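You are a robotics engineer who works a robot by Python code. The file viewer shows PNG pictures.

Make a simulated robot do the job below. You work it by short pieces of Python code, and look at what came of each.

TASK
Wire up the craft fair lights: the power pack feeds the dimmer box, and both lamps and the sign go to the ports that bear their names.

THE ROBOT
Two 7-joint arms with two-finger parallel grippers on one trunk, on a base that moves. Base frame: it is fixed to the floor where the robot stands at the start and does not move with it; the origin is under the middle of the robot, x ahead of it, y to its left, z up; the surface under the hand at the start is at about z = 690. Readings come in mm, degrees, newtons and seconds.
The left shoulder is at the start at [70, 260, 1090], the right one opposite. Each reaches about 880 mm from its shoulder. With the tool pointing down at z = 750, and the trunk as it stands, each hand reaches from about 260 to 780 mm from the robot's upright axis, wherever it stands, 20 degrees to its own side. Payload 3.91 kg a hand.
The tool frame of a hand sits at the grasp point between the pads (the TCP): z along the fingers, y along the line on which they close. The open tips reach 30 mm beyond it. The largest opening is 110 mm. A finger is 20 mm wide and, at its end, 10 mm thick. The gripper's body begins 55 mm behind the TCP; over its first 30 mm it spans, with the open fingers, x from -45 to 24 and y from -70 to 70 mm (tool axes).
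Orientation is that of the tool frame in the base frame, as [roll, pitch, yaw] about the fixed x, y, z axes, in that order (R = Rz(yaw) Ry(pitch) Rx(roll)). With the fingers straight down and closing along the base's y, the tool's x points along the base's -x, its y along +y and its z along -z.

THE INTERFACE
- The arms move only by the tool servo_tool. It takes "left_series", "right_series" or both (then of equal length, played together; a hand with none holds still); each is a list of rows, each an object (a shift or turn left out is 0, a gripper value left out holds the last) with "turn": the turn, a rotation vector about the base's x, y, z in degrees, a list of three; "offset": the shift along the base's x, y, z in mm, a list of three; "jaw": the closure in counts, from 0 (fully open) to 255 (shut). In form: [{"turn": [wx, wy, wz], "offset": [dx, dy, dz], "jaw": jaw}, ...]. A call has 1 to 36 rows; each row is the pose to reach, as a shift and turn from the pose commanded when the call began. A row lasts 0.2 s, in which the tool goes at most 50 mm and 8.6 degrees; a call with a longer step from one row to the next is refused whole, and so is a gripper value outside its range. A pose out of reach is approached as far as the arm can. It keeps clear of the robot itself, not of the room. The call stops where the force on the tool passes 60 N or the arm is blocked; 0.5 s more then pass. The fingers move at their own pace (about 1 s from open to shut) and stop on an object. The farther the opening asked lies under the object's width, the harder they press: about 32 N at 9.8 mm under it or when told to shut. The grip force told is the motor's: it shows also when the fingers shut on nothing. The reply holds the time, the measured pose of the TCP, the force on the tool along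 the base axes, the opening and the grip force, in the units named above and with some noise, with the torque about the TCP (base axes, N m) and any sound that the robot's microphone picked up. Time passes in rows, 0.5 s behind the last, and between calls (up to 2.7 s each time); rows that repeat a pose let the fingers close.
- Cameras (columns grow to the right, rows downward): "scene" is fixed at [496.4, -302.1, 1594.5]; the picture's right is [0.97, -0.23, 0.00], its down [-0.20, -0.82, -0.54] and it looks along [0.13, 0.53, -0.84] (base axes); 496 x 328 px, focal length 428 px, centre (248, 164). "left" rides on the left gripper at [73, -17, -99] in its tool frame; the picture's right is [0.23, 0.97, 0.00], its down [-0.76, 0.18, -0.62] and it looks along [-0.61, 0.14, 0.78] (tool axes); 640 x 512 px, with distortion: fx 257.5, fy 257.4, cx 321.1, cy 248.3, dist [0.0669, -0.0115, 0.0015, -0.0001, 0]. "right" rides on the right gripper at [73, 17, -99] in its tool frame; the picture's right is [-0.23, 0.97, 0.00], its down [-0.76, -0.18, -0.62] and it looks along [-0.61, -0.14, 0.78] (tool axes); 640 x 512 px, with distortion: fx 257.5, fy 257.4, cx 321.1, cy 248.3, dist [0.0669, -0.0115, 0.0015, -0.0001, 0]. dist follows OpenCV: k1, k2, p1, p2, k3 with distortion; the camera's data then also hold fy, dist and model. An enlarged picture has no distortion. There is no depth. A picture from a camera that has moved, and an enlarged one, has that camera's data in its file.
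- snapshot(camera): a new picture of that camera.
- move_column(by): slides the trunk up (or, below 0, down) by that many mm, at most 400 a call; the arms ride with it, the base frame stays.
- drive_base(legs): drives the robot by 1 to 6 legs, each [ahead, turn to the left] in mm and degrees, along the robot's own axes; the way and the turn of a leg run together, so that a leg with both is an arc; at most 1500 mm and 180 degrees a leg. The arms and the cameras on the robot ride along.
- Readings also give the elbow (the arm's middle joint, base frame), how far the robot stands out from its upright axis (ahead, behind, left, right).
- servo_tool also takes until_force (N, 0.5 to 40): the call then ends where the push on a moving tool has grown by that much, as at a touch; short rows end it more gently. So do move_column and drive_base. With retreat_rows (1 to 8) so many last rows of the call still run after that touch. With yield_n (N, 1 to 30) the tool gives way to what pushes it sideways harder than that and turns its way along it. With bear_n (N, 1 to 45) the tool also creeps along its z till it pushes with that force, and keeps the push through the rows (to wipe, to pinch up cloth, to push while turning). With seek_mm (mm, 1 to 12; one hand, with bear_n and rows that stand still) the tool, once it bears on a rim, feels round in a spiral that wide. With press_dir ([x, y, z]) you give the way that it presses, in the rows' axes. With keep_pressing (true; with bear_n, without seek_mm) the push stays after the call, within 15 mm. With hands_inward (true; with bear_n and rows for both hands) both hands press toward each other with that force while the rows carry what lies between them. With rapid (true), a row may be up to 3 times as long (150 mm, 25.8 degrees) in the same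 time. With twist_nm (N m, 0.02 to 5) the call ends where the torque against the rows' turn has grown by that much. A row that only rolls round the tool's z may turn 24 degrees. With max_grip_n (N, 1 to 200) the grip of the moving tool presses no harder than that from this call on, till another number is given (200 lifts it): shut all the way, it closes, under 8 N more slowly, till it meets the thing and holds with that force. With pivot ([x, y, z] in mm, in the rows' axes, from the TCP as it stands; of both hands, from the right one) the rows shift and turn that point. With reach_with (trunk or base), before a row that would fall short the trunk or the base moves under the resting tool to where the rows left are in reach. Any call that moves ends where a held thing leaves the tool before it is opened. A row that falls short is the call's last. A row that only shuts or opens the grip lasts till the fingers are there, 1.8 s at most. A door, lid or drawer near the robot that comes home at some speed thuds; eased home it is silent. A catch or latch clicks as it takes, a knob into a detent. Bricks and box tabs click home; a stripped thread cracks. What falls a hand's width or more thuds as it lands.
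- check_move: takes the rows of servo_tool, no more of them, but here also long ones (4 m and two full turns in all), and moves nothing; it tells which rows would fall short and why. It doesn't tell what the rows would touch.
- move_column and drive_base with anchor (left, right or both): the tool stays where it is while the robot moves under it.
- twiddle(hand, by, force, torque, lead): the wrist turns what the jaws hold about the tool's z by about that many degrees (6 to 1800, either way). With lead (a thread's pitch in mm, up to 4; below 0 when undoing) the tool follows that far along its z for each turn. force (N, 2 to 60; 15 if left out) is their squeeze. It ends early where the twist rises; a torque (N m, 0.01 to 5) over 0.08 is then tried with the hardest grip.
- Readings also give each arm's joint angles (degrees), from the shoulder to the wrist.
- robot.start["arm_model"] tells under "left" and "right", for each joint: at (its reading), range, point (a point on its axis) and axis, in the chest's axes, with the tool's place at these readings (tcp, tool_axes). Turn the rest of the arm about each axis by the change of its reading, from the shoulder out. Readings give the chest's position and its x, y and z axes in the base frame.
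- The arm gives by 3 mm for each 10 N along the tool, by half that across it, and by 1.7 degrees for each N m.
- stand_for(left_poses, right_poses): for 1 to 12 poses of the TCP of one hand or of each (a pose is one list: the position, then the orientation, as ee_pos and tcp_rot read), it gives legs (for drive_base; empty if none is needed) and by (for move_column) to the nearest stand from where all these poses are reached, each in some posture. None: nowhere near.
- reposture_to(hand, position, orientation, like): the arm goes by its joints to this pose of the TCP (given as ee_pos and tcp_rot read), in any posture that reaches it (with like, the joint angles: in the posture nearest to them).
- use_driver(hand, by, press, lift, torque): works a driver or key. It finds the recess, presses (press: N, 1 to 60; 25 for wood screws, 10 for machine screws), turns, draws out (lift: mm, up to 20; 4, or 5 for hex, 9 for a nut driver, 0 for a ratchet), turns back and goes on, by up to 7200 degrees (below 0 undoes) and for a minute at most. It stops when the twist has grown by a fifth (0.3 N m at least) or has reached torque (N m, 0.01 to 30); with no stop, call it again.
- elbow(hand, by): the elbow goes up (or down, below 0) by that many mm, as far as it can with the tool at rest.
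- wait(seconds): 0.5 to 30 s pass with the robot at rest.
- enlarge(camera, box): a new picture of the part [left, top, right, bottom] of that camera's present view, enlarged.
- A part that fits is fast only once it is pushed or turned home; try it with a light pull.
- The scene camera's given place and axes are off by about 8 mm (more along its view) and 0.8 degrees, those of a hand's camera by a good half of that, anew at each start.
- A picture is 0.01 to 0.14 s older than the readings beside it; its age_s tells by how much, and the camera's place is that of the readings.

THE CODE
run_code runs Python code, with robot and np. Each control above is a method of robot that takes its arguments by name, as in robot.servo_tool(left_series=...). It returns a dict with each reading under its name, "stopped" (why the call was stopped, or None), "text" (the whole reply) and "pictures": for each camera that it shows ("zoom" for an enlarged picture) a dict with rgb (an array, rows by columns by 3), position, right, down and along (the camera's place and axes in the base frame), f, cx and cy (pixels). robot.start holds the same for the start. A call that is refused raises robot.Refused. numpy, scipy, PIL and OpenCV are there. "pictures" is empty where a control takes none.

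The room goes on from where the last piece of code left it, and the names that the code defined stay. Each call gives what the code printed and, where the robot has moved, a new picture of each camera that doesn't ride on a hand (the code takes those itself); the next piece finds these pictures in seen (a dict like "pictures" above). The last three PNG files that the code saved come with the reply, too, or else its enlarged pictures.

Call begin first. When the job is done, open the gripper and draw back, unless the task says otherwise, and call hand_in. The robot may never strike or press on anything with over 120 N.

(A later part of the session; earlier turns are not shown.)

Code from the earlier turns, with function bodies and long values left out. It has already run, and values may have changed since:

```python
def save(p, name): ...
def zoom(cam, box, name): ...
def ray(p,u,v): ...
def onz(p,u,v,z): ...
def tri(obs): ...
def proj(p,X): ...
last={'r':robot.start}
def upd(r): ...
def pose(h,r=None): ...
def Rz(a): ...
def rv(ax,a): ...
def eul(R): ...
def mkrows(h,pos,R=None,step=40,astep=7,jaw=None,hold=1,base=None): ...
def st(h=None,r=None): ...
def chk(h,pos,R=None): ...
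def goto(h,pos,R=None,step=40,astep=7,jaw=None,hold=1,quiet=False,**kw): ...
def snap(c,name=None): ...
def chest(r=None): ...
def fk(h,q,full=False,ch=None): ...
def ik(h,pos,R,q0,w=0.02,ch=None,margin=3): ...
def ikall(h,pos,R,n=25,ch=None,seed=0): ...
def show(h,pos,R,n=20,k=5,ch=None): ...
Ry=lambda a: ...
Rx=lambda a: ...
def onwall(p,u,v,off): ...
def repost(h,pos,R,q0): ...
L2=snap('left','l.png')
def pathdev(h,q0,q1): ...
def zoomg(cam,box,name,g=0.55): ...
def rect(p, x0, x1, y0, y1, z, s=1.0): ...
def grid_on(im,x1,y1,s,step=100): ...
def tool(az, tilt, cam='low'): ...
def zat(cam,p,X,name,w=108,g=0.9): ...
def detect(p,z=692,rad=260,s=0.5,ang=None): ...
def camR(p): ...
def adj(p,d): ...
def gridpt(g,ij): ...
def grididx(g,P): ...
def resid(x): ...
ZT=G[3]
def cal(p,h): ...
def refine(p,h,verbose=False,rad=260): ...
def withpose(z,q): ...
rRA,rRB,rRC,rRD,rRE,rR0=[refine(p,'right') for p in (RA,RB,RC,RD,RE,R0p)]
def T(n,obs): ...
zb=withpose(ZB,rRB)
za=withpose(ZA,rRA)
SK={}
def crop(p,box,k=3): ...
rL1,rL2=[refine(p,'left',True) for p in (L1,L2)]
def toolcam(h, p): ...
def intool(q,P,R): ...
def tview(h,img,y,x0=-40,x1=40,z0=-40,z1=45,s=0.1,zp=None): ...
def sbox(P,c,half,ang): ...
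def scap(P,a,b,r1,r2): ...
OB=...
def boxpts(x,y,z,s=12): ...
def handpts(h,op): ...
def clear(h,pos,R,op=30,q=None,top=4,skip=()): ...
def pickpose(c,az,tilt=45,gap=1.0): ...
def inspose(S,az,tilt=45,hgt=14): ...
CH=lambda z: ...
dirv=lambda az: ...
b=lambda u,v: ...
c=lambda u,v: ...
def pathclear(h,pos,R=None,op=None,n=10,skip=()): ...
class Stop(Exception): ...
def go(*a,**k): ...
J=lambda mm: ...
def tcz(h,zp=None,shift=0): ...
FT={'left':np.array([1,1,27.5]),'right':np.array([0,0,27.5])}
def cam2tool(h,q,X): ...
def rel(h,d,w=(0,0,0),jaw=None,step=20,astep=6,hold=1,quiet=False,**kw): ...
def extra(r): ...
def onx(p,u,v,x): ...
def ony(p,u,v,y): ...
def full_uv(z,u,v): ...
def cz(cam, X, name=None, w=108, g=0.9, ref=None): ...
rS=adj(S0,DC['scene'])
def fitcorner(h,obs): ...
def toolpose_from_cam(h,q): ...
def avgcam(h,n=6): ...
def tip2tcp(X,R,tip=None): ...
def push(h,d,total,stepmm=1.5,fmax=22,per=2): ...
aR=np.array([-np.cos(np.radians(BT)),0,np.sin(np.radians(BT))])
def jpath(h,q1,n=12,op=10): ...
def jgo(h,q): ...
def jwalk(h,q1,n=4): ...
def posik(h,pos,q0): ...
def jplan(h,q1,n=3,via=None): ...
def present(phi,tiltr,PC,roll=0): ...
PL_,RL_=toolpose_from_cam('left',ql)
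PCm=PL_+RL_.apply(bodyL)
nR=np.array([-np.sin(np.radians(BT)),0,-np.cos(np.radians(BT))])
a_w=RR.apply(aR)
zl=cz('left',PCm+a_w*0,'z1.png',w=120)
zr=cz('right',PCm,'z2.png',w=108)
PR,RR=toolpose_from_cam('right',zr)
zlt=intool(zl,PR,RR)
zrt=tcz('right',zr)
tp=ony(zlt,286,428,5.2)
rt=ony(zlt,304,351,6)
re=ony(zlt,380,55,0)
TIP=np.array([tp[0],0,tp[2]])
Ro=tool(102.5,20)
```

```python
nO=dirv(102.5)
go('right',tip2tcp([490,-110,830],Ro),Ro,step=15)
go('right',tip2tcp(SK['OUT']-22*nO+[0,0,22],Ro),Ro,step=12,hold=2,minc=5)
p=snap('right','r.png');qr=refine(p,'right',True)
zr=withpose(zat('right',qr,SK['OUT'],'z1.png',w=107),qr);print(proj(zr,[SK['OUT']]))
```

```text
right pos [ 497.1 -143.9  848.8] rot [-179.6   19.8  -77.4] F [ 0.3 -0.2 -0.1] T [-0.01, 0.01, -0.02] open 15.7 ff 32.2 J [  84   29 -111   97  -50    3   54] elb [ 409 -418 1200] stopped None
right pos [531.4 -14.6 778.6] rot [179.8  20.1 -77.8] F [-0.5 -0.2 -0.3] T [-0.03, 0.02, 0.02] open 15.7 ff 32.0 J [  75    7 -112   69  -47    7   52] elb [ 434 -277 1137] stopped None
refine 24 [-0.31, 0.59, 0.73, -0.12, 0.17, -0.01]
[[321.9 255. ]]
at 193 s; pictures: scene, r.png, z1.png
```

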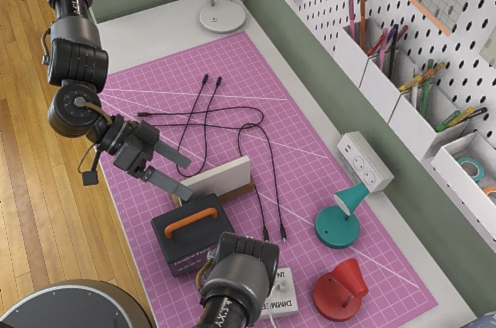

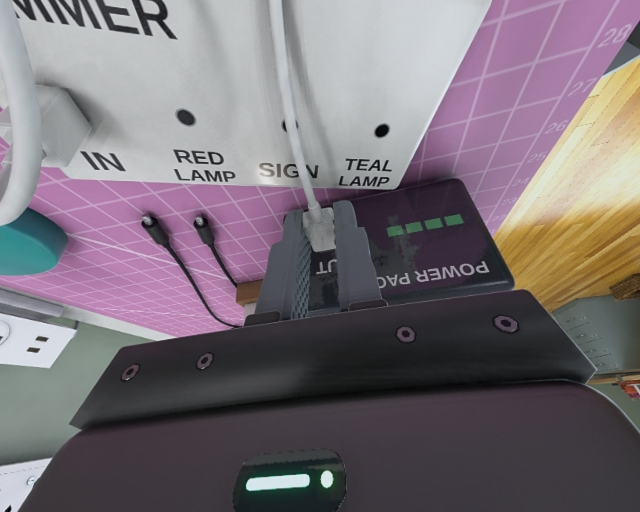

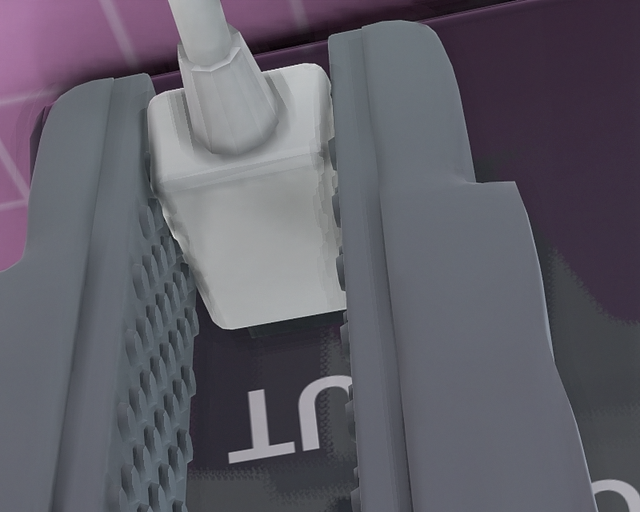

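```python
t1=T('Tbar',[(za,270,354),(zb,252,384)]);t2=T('Tfoot',[(za,276,305),(zb,262,342)])
def onplane(p,u,v,X0,n):
    o,d=ray(p,u,v);return o+d*((np.array(X0)-o)@n)/(d@n)
qc=cal(p,'right')
for qq in (zr,withpose(zr,qc)):
    print(onplane(qq,228,463,t1,nO)-t1,onplane(qq,248,390,t2,nO)-t2)
PR,RR=toolpose_from_cam('right',zr)
print('tip now',PR+RR.apply(TIP),'axis',RR.apply(aR).round(3).tolist(),'wide',RR.apply([0,1,0]).round(3).tolist())
# face direction from pack's bottom edge and lettering
b1=onz(zb,78,166,ZT+2);b2=onz(zb,490,127,ZT+2);print(b1,b2,np.degrees(np.arctan2(*(b1-b2)[1::-1])))
```

```text
Tbar [533.   43.4 763.6] [0.1 0.1]
Tfoot [530.   42.2 754.7] [0.2 0.2]
[-0. -0. -0.] [-0.2 -0.  -0.2]
[ 0.1  0.  -1.1] [-0.  -0.  -1.3]
tip now [523.   17.4 758.4] axis [-0.215, 0.977, 0.004] wide [-0.977, -0.215, 0.007]
[553.   54.3 695.7] [474.2  35.9 695.7] 13.193025465317776
at 193 s; pictures: none, as the robot has not moved
```

```python
d=SK['OUT']-5*nO-(PR+RR.apply(TIP));print(d)
rel('right',[d[0],d[1],-8],step=6,until_force=3,quiet=True)
rel('right',[0,0,d[2]+8],step=4,until_force=3,hold=3)
p=snap('right','r.png');qr=refine(p,'right',True)
zr=withpose(zat('right',qr,SK['OUT']+[0,0,8],'z1.png',w=140),qr)
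PR,RR=toolpose_from_cam('right',qr);print('tip now',PR+RR.apply(TIP)-SK['OUT']+5*nO)
PR2,RR2=toolpose_from_cam('right',cal(p,'right'));print('raw',PR2+RR2.apply(TIP)-SK['OUT']+5*nO)
print(proj(zr,[t1,t2]))
```

```text
[ -3.   17.3 -21.5]
  >> right joints allow a turn about the tool's z of: [160.0, -250.0]
right pos [528.5   1.4 757.3] rot [179.8  20.1 -77.8] F [-0.6 -0.4 -0.9] T [0.0, -0.02, -0.03] open 15.7 ff 32.3 J [  73    4 -112   64  -46    7   51] elb [ 431 -255 1124] stopped None
  >> left_mean force: [0.2, -0.13, 0.01]
  >> right_mean force: [-0.01, -0.09, -0.15]
  >> right joints allow a turn about the tool's z of: [190.0, -240.0]
refine 17 [0.63, -0.7, 0.43, -0.03, 0.11, -0.01]
tip now [ 0.1 -0.1 -0.1]
raw [ 1.1 -0.1  0.6]
[[231.2 395.9]
 [248.  330.5]]
at 195 s; pictures: scene, r.png, z1.png
```

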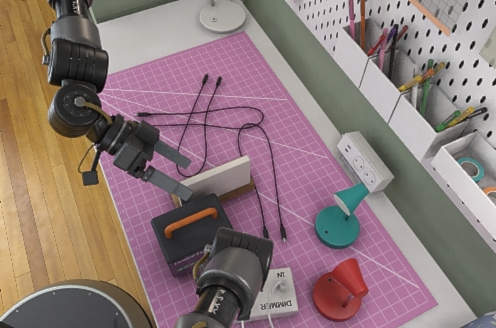

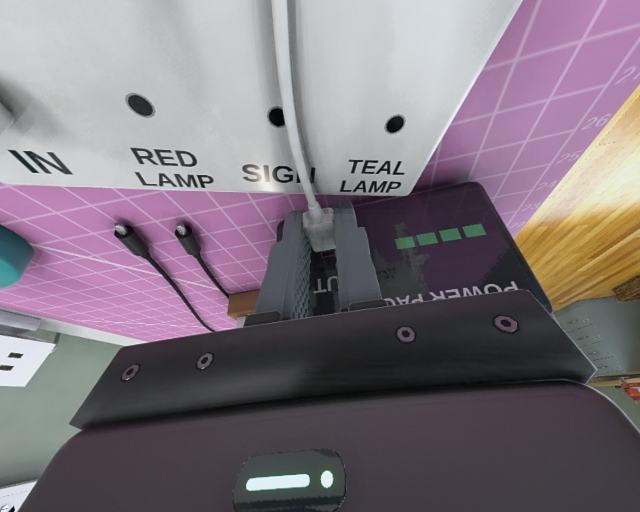

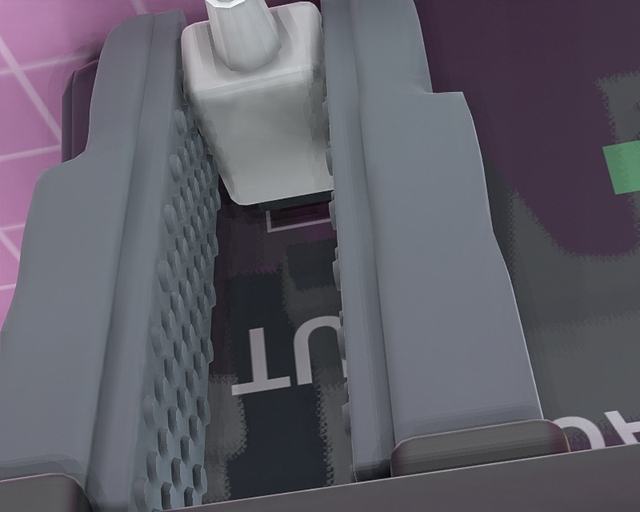

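```python
zrt=tcz('right',zr)
sh=onplane(zrt,260,210.5,TIP+2.25*nR,nR);print('shoulder',sh,(sh-TIP)@aR)
for uv in [(233,203),(183,85),(322,68)]: print(onplane(zrt,*uv,TIP+5.3*nR,nR))
c=onplane(zr,268,232,SK['OUT'],nO);print(c-SK['OUT'],RR.inv().apply(c-PR))
```

```text
shoulder [-25.8  -7.1  27.8] -0.10506829368081597
[-19.2  -9.3  22.1]
[ 6.6 -8.6 12.7]
[ 4.9  7.5 13.3]
[7.1 1.6 2.8] [-31.   -7.1  28.9]
at 195 s; pictures: none, as the robot has not moved
```

```python
rel('right',RR.apply([0,1.0,0]),quiet=True)
push('right',nO,12,stepmm=2,fmax=7)
zr=cz('right',SK['OUT']+[0,0,8],'z1.png',w=140)
```

```text
>> right joints allow a turn about the tool's z of: [190.0, -240.0]
2 moved 1.9 F [ 0.1  0.2 -0.5] T [0.03, -0.06, 0.02] [] 
4 moved 3.8 F [0.1 0.  0.2] T [-0.02, -0.03, -0.01] [] 
6 moved 5.9 F [-0.1 -0.1 -0. ] T [0.02, 0.0, -0.03] [] 
8 moved 8.5 F [ 0.1 -0.4 -0.2] T [-0.01, 0.01, -0.02] [] 
10 moved 8.2 F [ 1.3 -2.4 -1.7] T [-0.12, -0.04, -0.06] [] 
12 moved 9.5 F [ 0.5 -3.3 -3.5] T [-0.19, -0.01, -0.02] []
at 201 s; pictures: scene, z1.png
```

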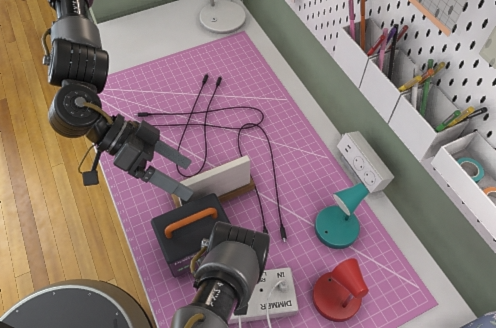

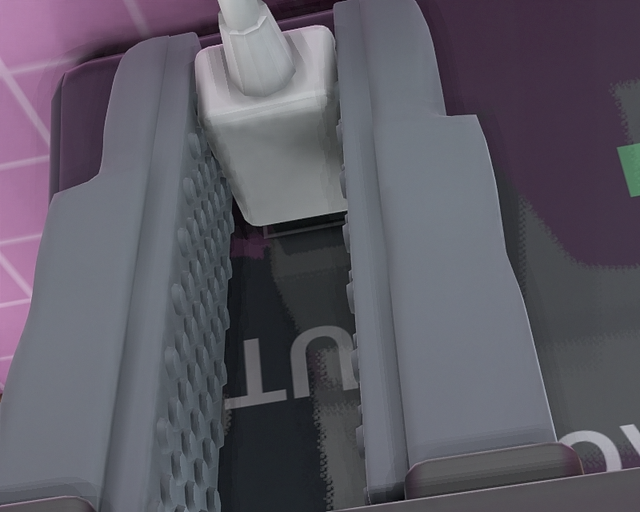

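```python
push('right',nO+[0,0,-0.3],8,stepmm=2,fmax=13)
zr=cz('right',SK['OUT']+[0,0,8],'z1.png',w=140);zs=cz('scene',[450,80,760],'z2.png',w=110)
```

```text
2 moved 0.7 F [ 1.2 -5.1 -1.8] T [-0.14, -0.05, 0.02] [] 
4 moved 2.8 F [ 0.6 -6.4 -1. ] T [-0.14, -0.06, 0.02] [] 
6 moved 2.1 F [ 1.  -9.  -0.8] T [-0.19, -0.04, 0.01] [] 
8 moved 4.3 F [ 1.8 -8.2  0.8] T [-0.15, -0.02, -0.01] []
at 205 s; pictures: scene, z1.png, z2.png
```

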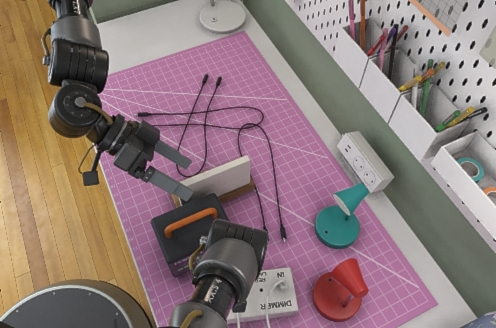

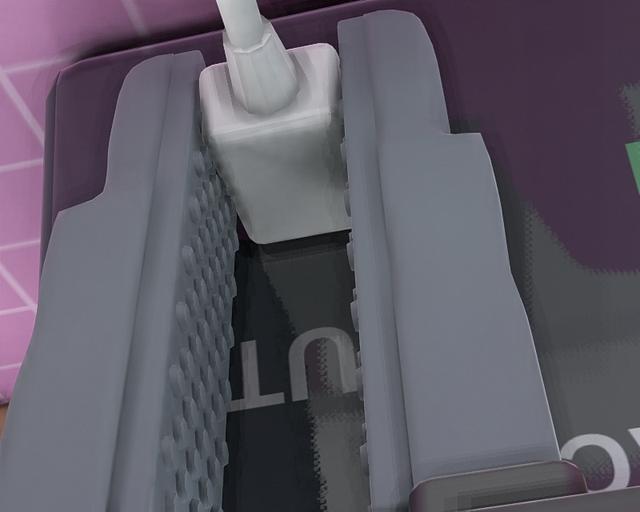

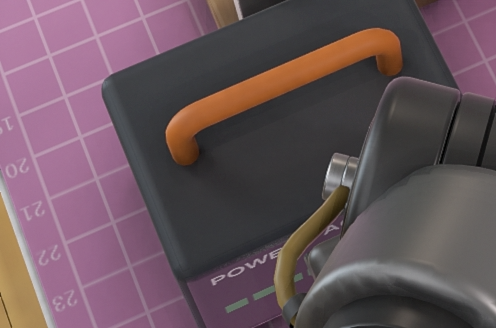

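```python
push('right',nO+[0,0,-0.1],7.5,stepmm=1.5,fmax=12)
zr=cz('right',SK['OUT']+[0,0,8],'z1.png',w=140);zs2=cz('scene',[450,80,760],'z2.png',w=110)
```

```text
1.5 moved 2.6 F [ 1.8 -7.9  0.6] T [-0.11, -0.06, 0.0] ['heard: snap'] 
3.0 moved 2.8 F [  1.6 -10.7   0.8] T [-0.16, -0.04, 0.02] [] 
4.5 moved 2.9 F [  2.4 -13.3   3.7] T [-0.16, -0.03, 0.02] []
at 208 s; pictures: scene, z1.png, z2.png
```

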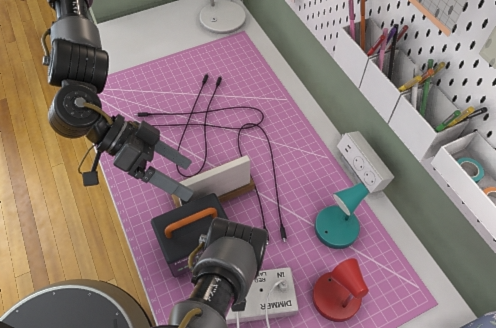

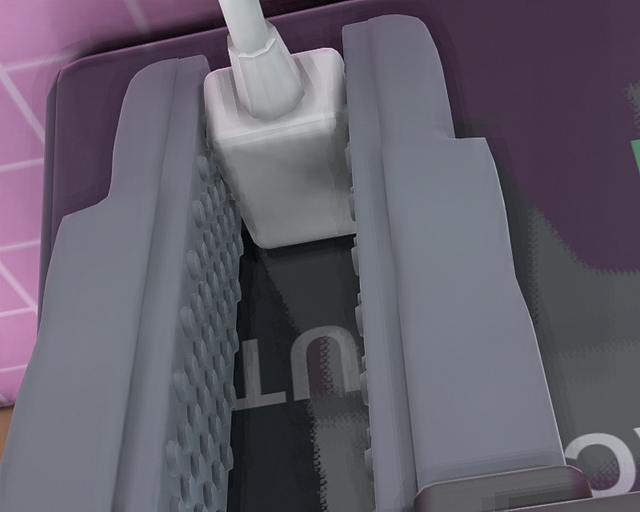

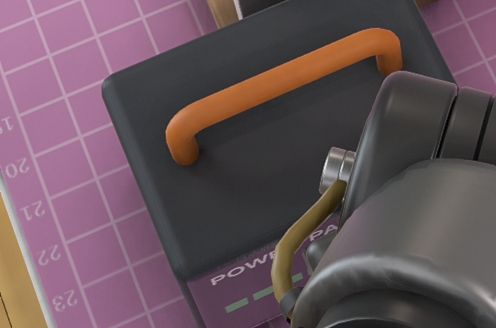

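```python
rel('right',-nO*8+[0,0,2],step=3,hold=2)
rel('right',[0,0,0],jaw=J(28),hold=3,quiet=True)
rel('right',Ro.apply([0,0,-70]),step=10,until_force=4,quiet=True)
go('right',[540,-110,870],tool(90,12),jaw=J(60),step=20)
p=snap('right','r.png')
```

```text
right pos [523.1  18.6 755.6] rot [179.7  20.  -77.7] F [-0.5 -0.5 -5.7] T [-0.14, 0.0, 0.0] open 15.7 ff 31.7 J [  72    2 -112   63  -47    7   51] elb [ 428 -241 1120] stopped None
  >> left_mean force: [-0.24, 0.17, -0.29]
  >> right_mean force: [-0.29, -0.44, -4.73]
  >> right joints allow a turn about the tool's z of: [180.0, -250.0]
  >> left_mean force: [0.2, -0.22, -0.33]
  >> right_mean force: [-0.23, -0.21, 0.04]
  >> right joints allow a turn about the tool's z of: [190.0, -250.0]
  >> right joints allow a turn about the tool's z of: [140.0, -250.0]
right pos [ 539.1 -111.6  871.2] rot [179.7  12.  -89.9] F [0.  0.5 0.8] T [-0.01, -0.02, 0.03] open 60.0 ff 0.0 J [  86   20 -107   89  -60    1   68] elb [ 433 -362 1205] stopped None
at 215 s; pictures: scene, r.png
```

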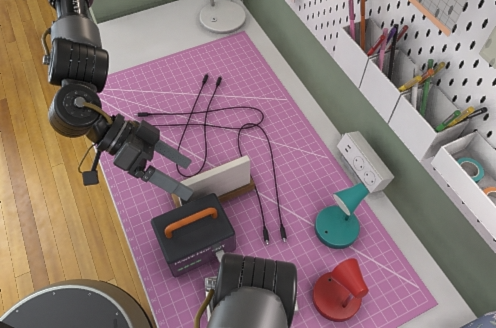

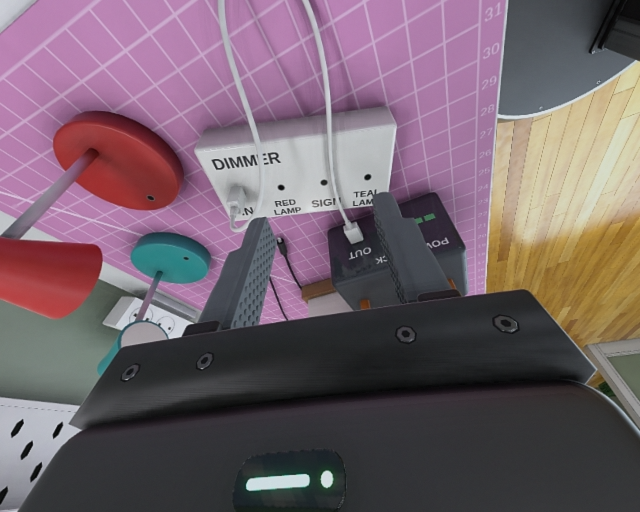

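```python
go('right',[570,-200,930],tool(75,45),step=30)
FC={'left':np.array([-9.,1,27.5]),'right':np.array([-11,0,28.])}
def pickpose(h,c,az,tilt=45,gap=1.0):
    R=tool(az,tilt,'up')
    return np.array([c[0],c[1],ZT+gap])-R.apply(FC[h]),R
for az,tilt in [(-97,45),(-105,45),(-105,40),(-112,42)]:
    p,R=pickpose('left',(675,72),az,tilt)
    for mg,q,e in ikall('left',p,R,n=14,ch=CH(1140))[:3]:
        pts=fk('left',q,True,CH(1140))[2]
        print(az,tilt,round(mg),q,e,pts[4],pts[5],clear('left',p,R,26,top=2,skip=[('finger','table')]))
```

```text
right pos [ 570.9 -199.2  927.8] rot [-179.9   45.1 -105.1] F [-0.1  1.2  0.1] T [0.01, -0.02, -0.02] open 60.0 ff 0.0 J [ 77  48 -95  95 -36  12  62] elb [ 337 -520 1183] stopped None
-97 45 16 [  72.     2.6 -130.5   19.8   -9.4   63.9 -118.4] [ 424.1  253.6 1004. ] [633.3 226.4 902.4] [694.  218.2 854.9] [(9, 'body', 'sign'), (13, 'arm', 'sign')]
-97 45 16 [  72.1    2.7 -130.8   20.1   -8.6   63.8 -117.6] [ 424.2  254.5 1004.2] [633.  227.2 901.9] [694.  218.2 854.9] [(9, 'body', 'sign'), (13, 'arm', 'sign')]
-97 45 16 [  72.1    2.7 -131.    20.2   -8.3   63.7 -117.4] [ 424.3  254.8 1004.2] [632.9 227.4 901.8] [694.  218.2 854.9] [(9, 'body', 'sign'), (13, 'arm', 'sign')]
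at 217 s; pictures: scene
```

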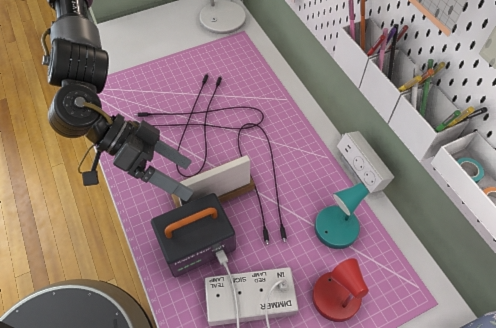

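```python
faz=-97
Rf=lambda roll:rv(dirv(faz),roll)*tool(faz,0)
print(Rf(15).apply([0,0,1]).round(2).tolist())
go('left',[600,130,960],tool(-20,45),step=25)
go('left',[650,80,880],Rf(30),step=25)
r=upd(robot.move_column(by=-110,anchor='both'));st();print(r['chest position']);extra(r)
```

```text
[0.26, -0.03, -0.97]
left pos [598.7 129.1 960.4] rot [-179.9   45.   160.1] F [0.2 0.  0.2] T [-0.02, 0.02, 0.01] open 109.8 ff 0.0 J [  90   31 -110  111  -41  -43  136] elb [ 411  429 1241] stopped None
left pos [651.6  80.1 879.8] rot [150.3   0.1  82.8] F [-0.3  0.4  0.2] T [0.01, -0.03, 0.02] open 109.8 ff 0.0 J [  92    6 -126   80  -44  -20   67] elb [ 449  280 1249] stopped None
left pos [650.1  81.2 880.5] rot [150.3   0.2  82.8] F [0.3 0.4 0.2] T [-0.04, 0.01, 0.01] open 109.8 ff 0.0 J [ 104    9 -121   88  -53  -13   72] elb [ 442  289 1217] stopped None
right pos [ 571.2 -199.5  928. ] rot [-179.9   45.1 -105.1] F [ 0.1 -0.1 -0.6] T [-0.01, -0.01, 0.02] open 60.0 ff 0.0 J [ 89  50 -92 102 -45  15  72] elb [ 334 -532 1130] stopped None
[-0.3, 0.2, 1137.9]
at 224 s; pictures: scene
```

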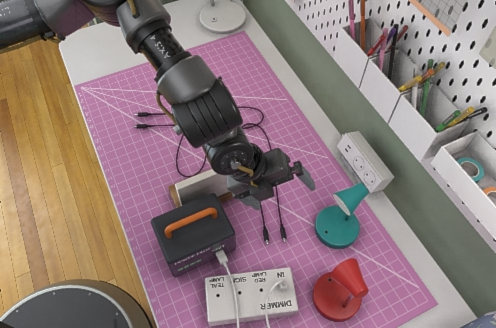

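```python
Rp=Rf(8);fc=np.array([673,66,699.4])
go('left',fc+[0,0,45]-Rp.apply(FT['left']),Rp,jaw=J(26),step=20,hold=2)
p=snap('left','l.png');q=refine(p,'left',True);zl=withpose(zat('left',q,fc+[-15,0,0],'z1.png',w=160),q)
```

```text
left pos [667.6  63.8 771.2] rot [171.7   0.   82.7] F [-0.1 -0.3  0.5] T [0.01, 0.01, -0.03] open 25.5 ff 0.0 J [  90   -6 -127   48  -56   17   54] elb [ 446  197 1119] stopped None
refine 41 [-1.74, 0.86, 2.16, -0.15, 0.07, 0.12]
at 226 s; pictures: scene, l.png, z1.png
```

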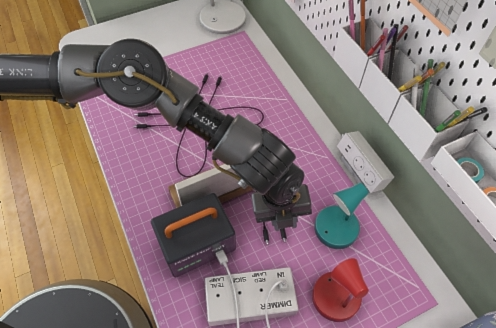

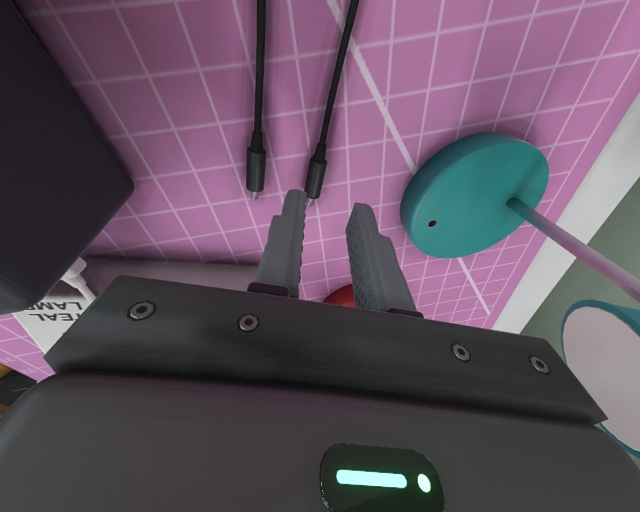

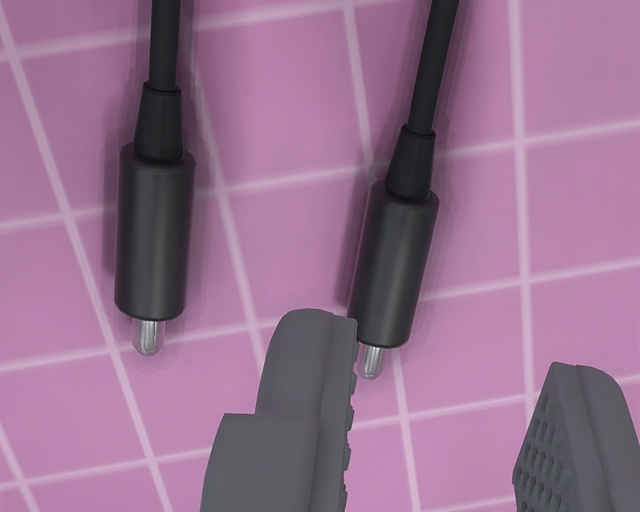

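```python
ZP=ZT+5.75
e1_=onz(zl,158,153,ZP);e2_=onz(zl,149,354,ZP);print(e1_,e2_);eaz=np.degrees(np.arctan2(*(e2_-e1_)[1::-1]));print(eaz)
faz=eaz;Rp=Rf(-3);ec=e1_+14*dirv(eaz);ec[2]=ZT+2.0
pe=ec-Rp.apply(FT['left']);print(pe,clear('left',pe,Rp,24,skip=[('finger','table')]))
PL_,RL_=toolpose_from_cam('left',q);off=pose('left')[0]-PL_;print(off)
go('left',pe+[0,0,25],Rp,jaw=J(24),step=15,minc=3)
goto('left',pe,Rp,step=4,until_force=4,hold=2)
zl=zoomg('left',[260,130,400,242],'z1.png',0.7)
```

```text
[632.1  81.3 699.4] [628.7  45.6 699.4]
-95.5147576263736
[631.1  66.3 723.2] [(3, 'body', 'pack'), (25, 'cam', 'sign'), (36, 'body', 'handle'), (38, 'finger', 'pack')]
[ 1.1 -0.6  0.6]
left pos [630.3  67.8 746.3] rot [-177.2    0.    84.7] F [-0.1  0.   0.2] T [-0.01, -0.02, 0.0] open 23.8 ff 0.0 J [  86  -10 -128   37  -64   28   49] elb [ 437  169 1092] stopped None
left pos [632.2  65.3 723.5] rot [-176.7   -0.1   84.3] F [-1.5  0.2  0.5] T [0.03, -0.02, -0.04] open 23.5 ff 0.0 J [  82  -14 -134   29  -62   33   48] elb [ 426  146 1066] stopped None
at 229 s; pictures: scene, z1.png
```

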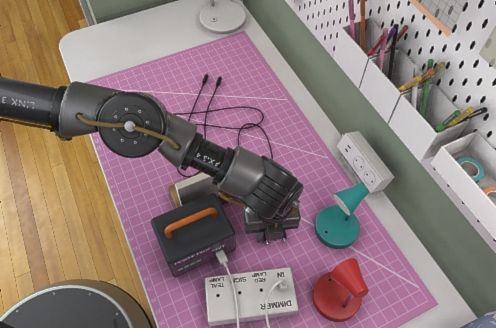

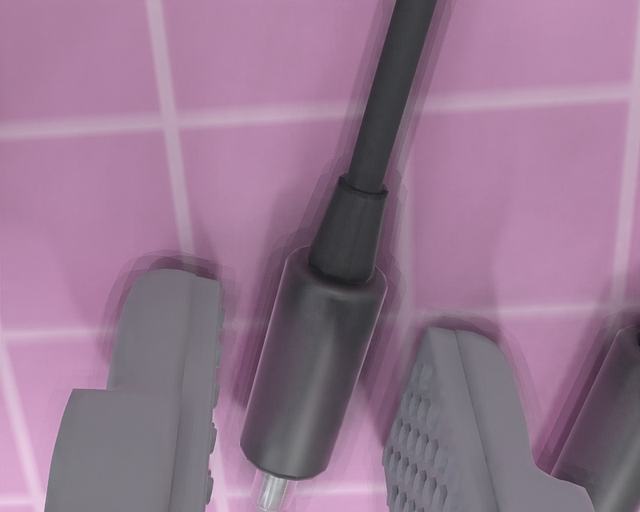

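```python
push('left',[0,0,-1],4,stepmm=1,fmax=1.8)
q=refine(snap('left'),'left',True);PL_,RL_=toolpose_from_cam('left',q);print(PL_-[0,0,ZT],pose('left')[0])
rel('left',[0,0,1.8],quiet=True)
rel('left',[0,0,0],jaw=255,hold=3)
rel('left',[10,0,60],step=12)
zl=zoomg('left',[260,130,400,242],'z1.png',0.7)
```

```text
1 moved 0.0 F [-1.4  0.1  2.7] T [-0.05, -0.03, 0.0] [] 
refine 17 [-0.16, 0.43, 1.69, -0.1, 0.01, 0.01]
[631.1  64.6  30.3] [632.3  65.3 723.5]
  >> left joints allow a turn about the tool's z of: [230.0, -130.0]
left pos [632.7  65.8 724.7] rot [-176.7    0.    84.3] F [ 0.6 -0.8  1.3] T [-0.02, 0.03, 0.0] open 10.6 ff 31.4 J [  82  -14 -134   29  -62   33   48] elb [ 427  151 1068] stopped None
  >> left_mean force: [0.02, 0.02, 0.9]
  >> right_mean force: [-0.04, -0.07, -0.08]
  >> left joints allow a turn about the tool's z of: [230.0, -130.0]
left pos [642.9  63.5 787. ] rot [-176.7   -0.1   84.3] F [-0.2  0.1 -0.2] T [0.01, -0.02, -0.01] open 10.6 ff 31.9 J [  89  -12 -131   33  -67   35   46] elb [ 436  156 1110] stopped None
  >> left joints allow a turn about the tool's z of: [240.0, -140.0]
at 234 s; pictures: scene, z1.png
```

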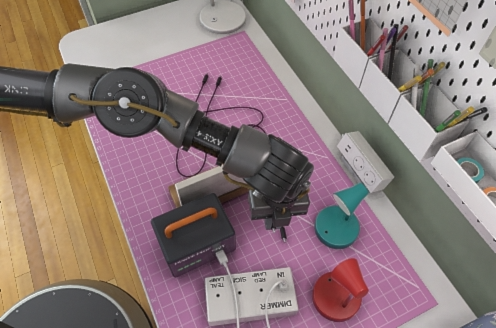

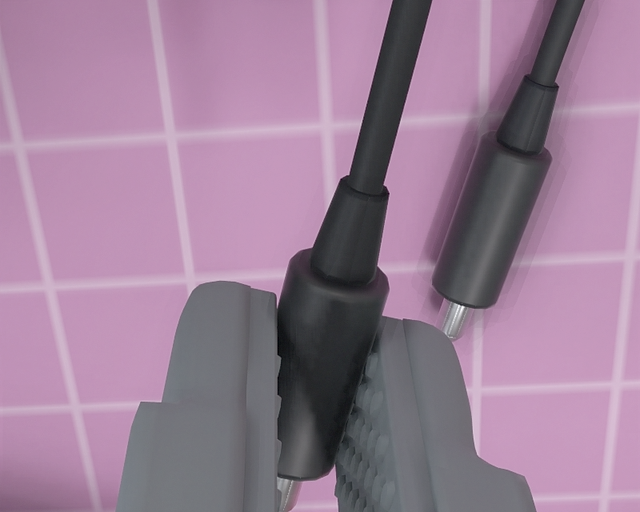

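```python
go('left',[690,130,920],Rf(25),step=20)
go('left',[710,330,1020],tool(0,60)*Rz(40),step=20,astep=4)
zs=cz('scene',[650,380,700],'z1.png',w=200)
```

```text
left pos [689.6 130.1 919.3] rot [155.   -0.1  84.4] F [ 0.5 -0.3 -0.4] T [0.0, 0.01, 0.02] open 10.6 ff 31.8 J [ 104   14 -113   77  -60   -4   59] elb [ 434  322 1218] stopped None
left pos [ 709.5  332.8 1018.6] rot [132.3  41.8 121.4] F [ 0.5 -0.1 -0.6] T [0.01, 0.02, 0.01] open 10.6 ff 32.3 J [ 102   49 -103  101  -41  -38   88] elb [ 335  529 1191] stopped None
at 239 s; pictures: scene, z1.png
```

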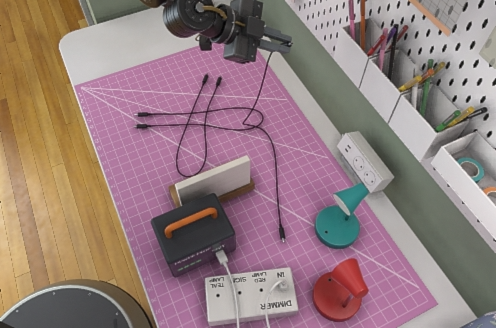

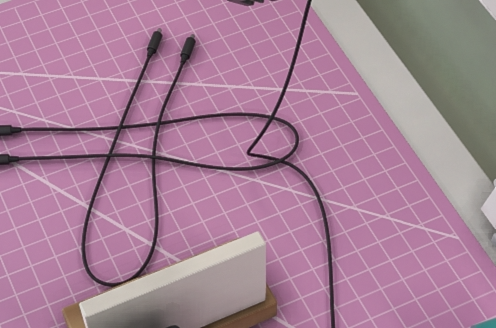

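```python
p=snap('left','l.png');p2=snap('right','r.png')
print(T('pole',[(rL2,640,385),(rL1,640,372)]))
for uv in [(600,425),(639,420),(639,440)]: print(ony(rL2,*uv,830),onx(rL2,*uv,780))
```

```text
pole [-1071.5 -2410.2  2383.7] [39.4 39.4]
[-1071.5 -2410.2  2383.7]
[ 690.1  830.  1308.5] [ 780.   959.  1269.3]
[ 649.   830.  1315.8] [ 780.  1049.  1253.1]
[ 663.6  830.  1330. ] [ 780.  1014.  1283.5]
at 239 s; pictures: l.png, r.png
```

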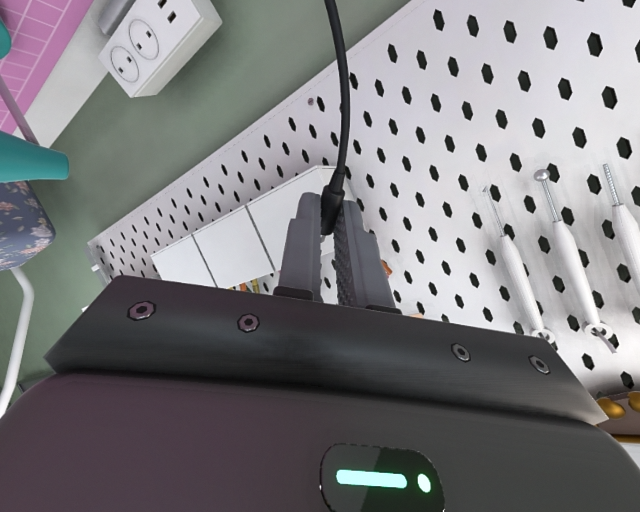

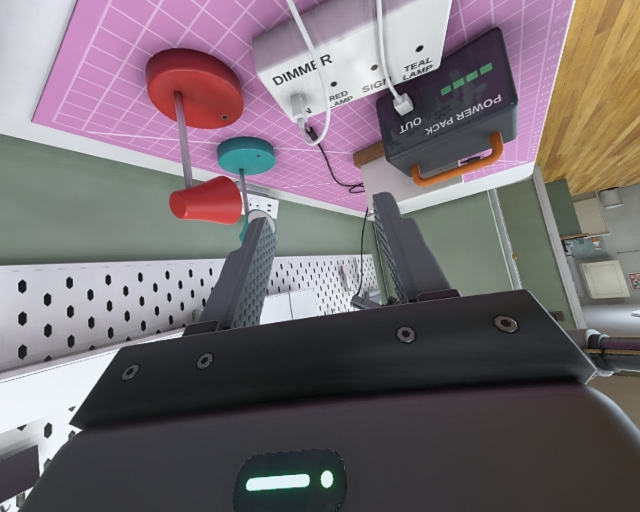

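```python
go('right',[570,-130,1080],tool(80,85),step=30,jaw=0)
p2=snap('right','r.png')
```

```text
right pos [ 568.6 -129.3 1079. ] rot [-177.3   85.1  -97.4] F [ 0.  -0.4 -0.6] T [0.01, 0.02, 0.01] open 109.6 ff 0.0 J [ 77  52 -76 105 -15  27  80] elb [ 320 -540 1088] stopped None
at 242 s; pictures: scene, r.png
```

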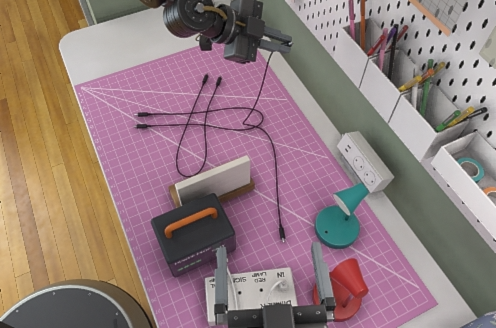

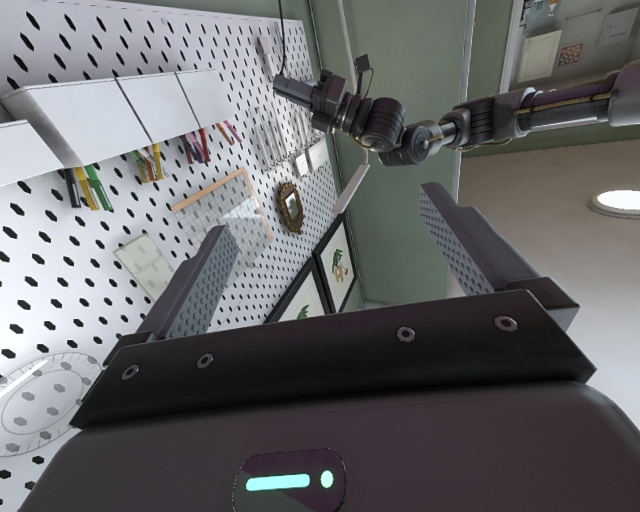

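```python
q2=cal(p2,'right')
for uv in [(365,166),(338,212)]:
    print(uv,[onz(q2,*uv,z) for z in (1300,1330,1360)])
z=zoomg('right',[300,130,410,230],'z1.png',0.9)
crop(L2,(540,360,640,480),6).save('a.png')
for uv in [(365,166),(352,188),(338,212)]:
    for uv2 in [(600,425),(620,430),(639,430)]: print(uv,uv2,tri([(q2,*uv),(rL2,*uv2)]))
```

```text
(365, 166) [array([ 622. ,  696.7, 1300. ]), array([ 631.3,  792.7, 1330. ]), array([ 640.6,  888.6, 1360. ])]
(338, 212) [array([ 671.1,  357.4, 1300. ]), array([ 685.5,  418.4, 1330. ]), array([ 699.9,  479.4, 1360. ])]
(365, 166) (600, 425) (array([ 633.7,  759.1, 1325.5]), array([7.9, 7.9]))
(365, 166) (620, 430) (array([ 634. ,  777.3, 1329.5]), array([5.8, 5.8]))
(365, 166) (639, 430) (array([ 632.7,  794.1, 1331.7]), array([1.7, 1.7]))
(352, 188) (600, 425) (array([ 654. ,  724.8, 1358.3]), array([37.8, 37.8]))
(352, 188) (620, 430) (array([ 653.5,  738.9, 1362.5]), array([40.6, 40.6]))
(352, 188) (639, 430) (array([ 650.8,  749.3, 1364.7]), array([45., 45.]))
(338, 212) (600, 425) (array([ 664.3,  657.8, 1390. ]), array([87.7, 87.7]))
(338, 212) (620, 430) (array([ 662.3,  665.3, 1393.7]), array([90.7, 90.7]))
(338, 212) (639, 430) (array([ 657.6,  667.8, 1395.4]), array([94.9, 94.9]))
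at 242 s; pictures: z1.png, a.png
```

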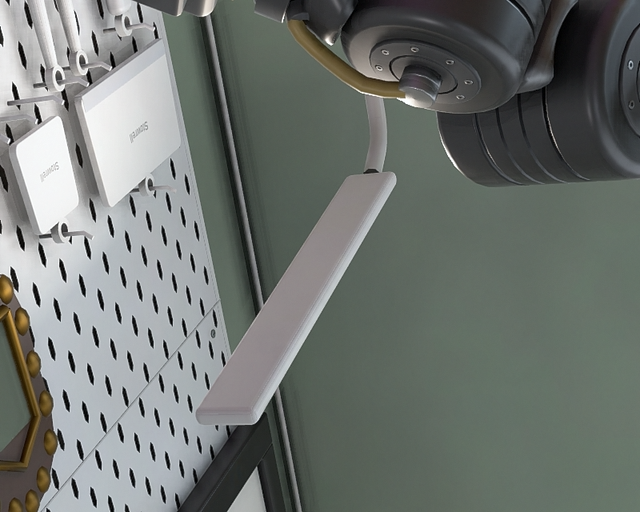

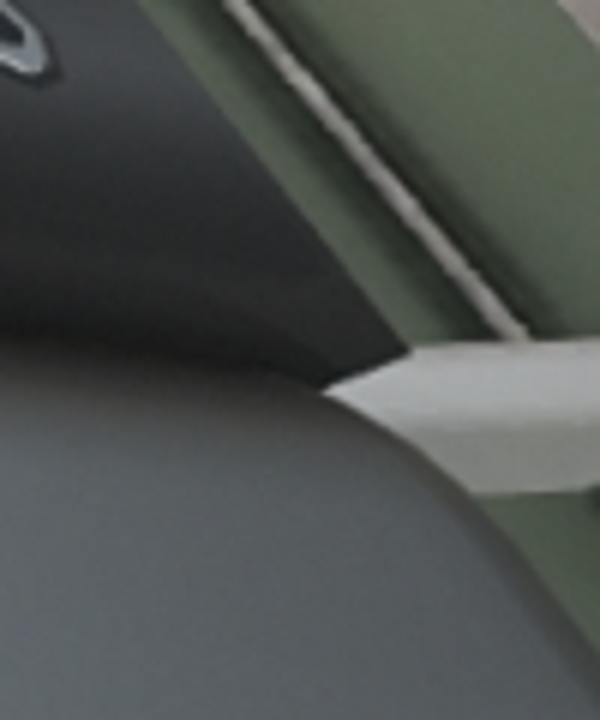

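```python
OB['lampbar']=lambda P:np.minimum(scap(P,[632,800,1332],[682,390,1320],30,30),scap(P,[632,800,1332],[702,465,1362],30,30))
go('right',[570,-170,1000],tool(80,50),step=30,jaw=J(40))
go('left',[700,440,1150],tool(0,80)*Rz(20),step=15,astep=4)
zs=cz('scene',[650,330,700],'z1.png',w=200)
go('left',[700,400,1200],tool(0,88)*Rz(10),step=15,astep=4)
go('left',[700,260,1260],tool(0,90),step=15,astep=4)
zs=cz('scene',[650,330,700],'z2.png',w=200)
```

```text
right pos [ 571.1 -170.6 1000.4] rot [ 179.8   50.  -100.2] F [0.4 0.  0.4] T [0.0, 0.02, 0.0] open 39.8 ff 0.0 J [ 94  48 -88 101 -47  23  74] elb [ 343 -524 1155] stopped None
left pos [ 701.1  439.8 1152. ] rot [117.2  67.7 115. ] F [-0.7 -1.  -0.3] T [0.0, 0.0, -0.02] open 10.6 ff 31.7 J [102  66 -94 102 -23 -33  84] elb [ 250  593 1177] stopped None
left pos [ 699.2  401.5 1198.4] rot [100.7  79.8 100.7] F [-0.5  0.1  0.3] T [-0.01, 0.0, -0.04] open 10.6 ff 31.9 J [101  63 -90 106 -18 -42  92] elb [ 264  583 1178] stopped None
left pos [ 701.3  259.7 1260.2] rot [142.6  89.7 143.1] F [-0.5 -0.3  0.7] T [-0.01, 0.01, 0.0] open 10.6 ff 31.5 J [107  44 -82 107 -44 -57 123] elb [ 349  503 1226] stopped None
at 251 s; pictures: scene, z1.png, z2.png
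```

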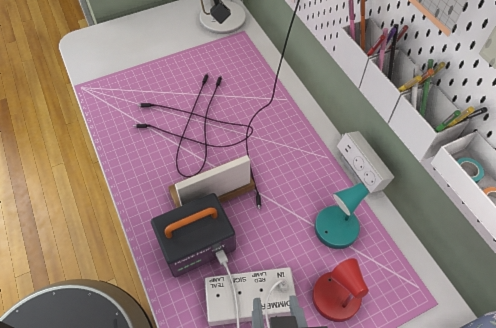

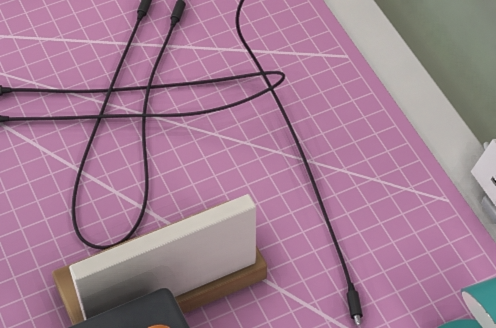

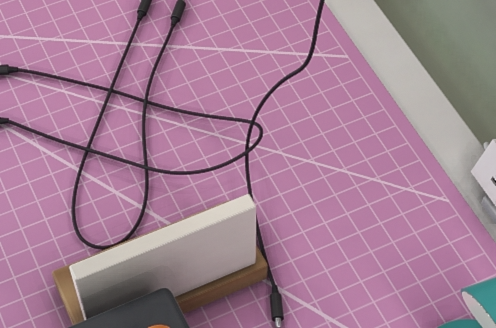

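```python
go('left',[720,260,1370],tool(0,90),step=10)
zs=cz('scene',[650,330,740],'z1.png',w=220)
go('left',[720,260,1470],tool(0,90),step=10)
zs=cz('scene',[650,330,740],'z2.png',w=220)
```

```text
left pos [ 719.1  260.8 1369.7] rot [32.7 89.8 32.5] F [-0.6  0.2 -1.2] T [0.02, 0.0, 0.0] open 10.6 ff 32.1 J [116  38 -79  92 -50 -46 120] elb [ 350  471 1285] stopped None
left pos [ 719.1  258.3 1471.4] rot [-81.4  89.6 -81.6] F [-0.7  0.5 -0.1] T [0.03, -0.03, -0.03] open 10.6 ff 32.4 J [125  31 -76  74 -55 -37 115] elb [ 346  432 1339] stopped None
at 257 s; pictures: scene, z1.png, z2.png
```

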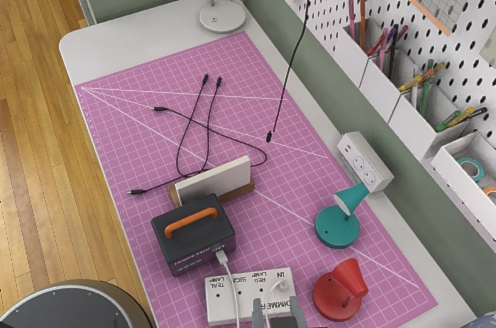

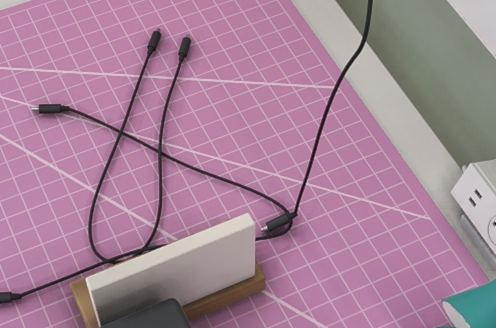

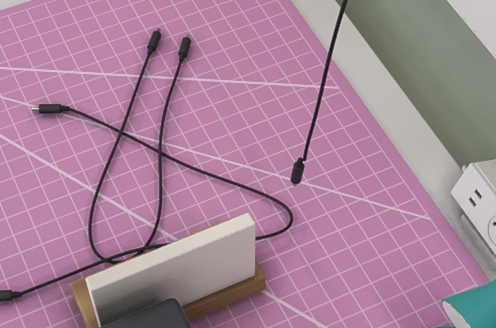

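```python
go('left',[690,230,1570],tool(-5,95),step=12)
go('left',[610,15,1580],tool(-20,95),step=12,hold=3)
go('right',[600,-110,915],tool(85,45),step=20,jaw=J(40))
upd(robot.wait(seconds=3))
p=snap('right','r.png')
```

```text
left pos [ 689.9  232.1 1571.5] rot [ 0.1 84.9 -4.8] F [-0.2 -0.3 -0.6] T [-0.01, 0.02, -0.03] open 10.6 ff 31.9 J [132  26 -73  63 -54 -30 108] elb [ 326  400 1381] stopped None
left pos [ 610.3   15.2 1578.2] rot [ -0.4  85.3 -20.1] F [-1.1 -0.4 -0.6] T [0.0, 0.01, -0.01] open 10.6 ff 31.7 J [136  10 -69  66 -59 -30 122] elb [ 326  297 1421] stopped None
right pos [ 598.9 -110.9  915.7] rot [179.8  45.  -94.9] F [-0.1 -0.3  0.2] T [-0.06, -0.02, -0.02] open 39.8 ff 0.1 J [ 88  35 -93  89 -46  21  66] elb [ 398 -451 1127] stopped None
at 273 s; pictures: scene, r.png
```

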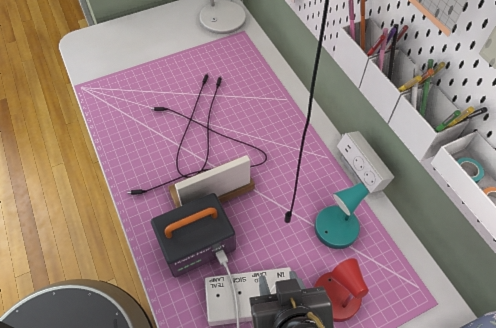

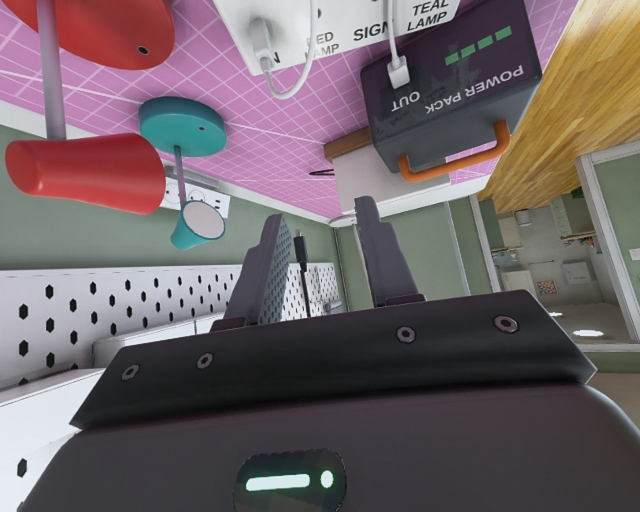

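```python
Xh=T('plug',[(rS,288,217),(cal(p,'right'),300,249)])
zs=cz('scene',Xh,'z1.png',w=83,g=0.7);zr=cz('right',Xh,'z2.png',w=107,g=0.7)
```

```text
plug [650.3  14.3 894.4] [0.6 0.6]
at 276 s; pictures: z1.png, z2.png
```

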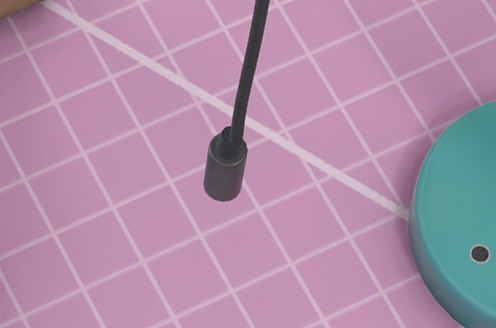

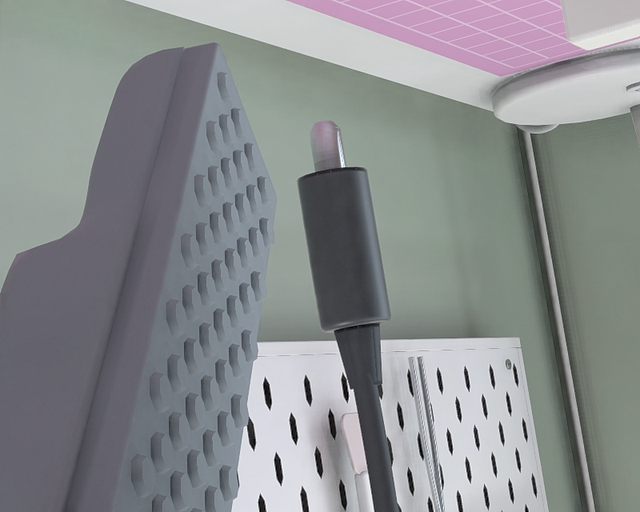

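```python
Bt=T('top',[(zs,229,150),(zr,356,322)]);Bb=T('bot',[(zs,222,185),(zr,333,174)])
def takepose(h,Bb,Bt,az,tilt=45,up=4.5,fw=1.0):
    R=tool(az,tilt);cor=np.array([10.3,1,28.3]) if h=='left' else np.array([8.5,0,28.5])
    a=(Bt-Bb)/np.linalg.norm(Bt-Bb)
    return Bb+a*up-fw*dirv(az)-R.apply(cor),R
pg,Rg=takepose('right',Bb,Bt,85)
go('right',pg-35*dirv(85),Rg,jaw=J(36),step=20,quiet=True)
goto('right',pg,Rg,step=10,hold=2)
zs=cz('scene',Xh,'z1.png',w=83,g=0.7);zr=cz('right',Xh,'z2.png',w=130,g=0.7)
```

```text
top [644.2  14.5 906.6] [1.2 1.2]
bot [644.4  15.3 880.5] [1.4 1.4]
right pos [643.9   0.3 912.3] rot [-179.8   44.8  -94.6] F [-0.1  0.8 -0.4] T [0.0, -0.02, 0.02] open 36.0 ff 0.0 J [ 89  17 -96  71 -43  22  67] elb [ 440 -341 1133] stopped None
at 281 s; pictures: scene, z1.png, z2.png
```

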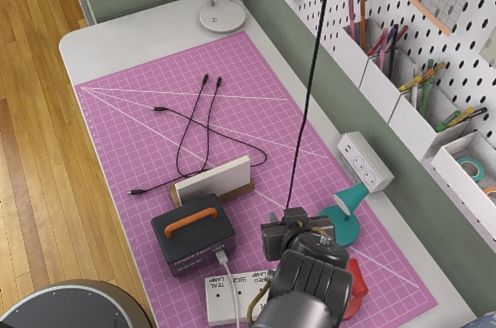

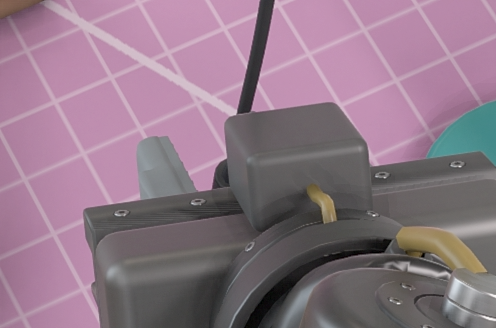

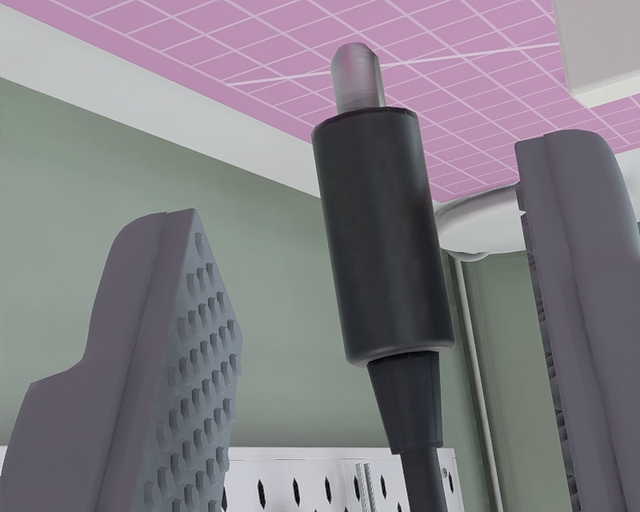

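```python
def circ(q,a,b,D=11.5):
    o,d1=ray(q,*a);o,d2=ray(q,*b);ang=np.arccos(d1@d2);m=(d1+d2)/np.linalg.norm(d1+d2)
    return o+m*(D/2)/np.sin(ang/2)
zt=tcz('right',zr)
b_=circ(zt,(312,135),(417,113));t_=circ(zt,(346,358),(454,340));print(b_,t_,np.linalg.norm(t_-b_))
def padrel(h,X):
    cor=np.array([10.3,1,28.3]) if h=='left' else np.array([8.5,0,28.5]);d=X-cor
    return dict(up=round(float(-(d[0]+d[2])*.7071),1),fw=round(float((d[2]-d[0])*.7071),1),y=round(float(d[1]),1))
print(padrel('right',b_),padrel('right',t_))
```

```text
[16.8  3.  22.7] [-0.9  2.9  5.4] 24.680581397617825
{'up': -1.7, 'fw': -10.0, 'y': 3.0} {'up': 23.0, 'fw': -9.7, 'y': 2.9}
at 281 s; pictures: none, as the robot has not moved
```

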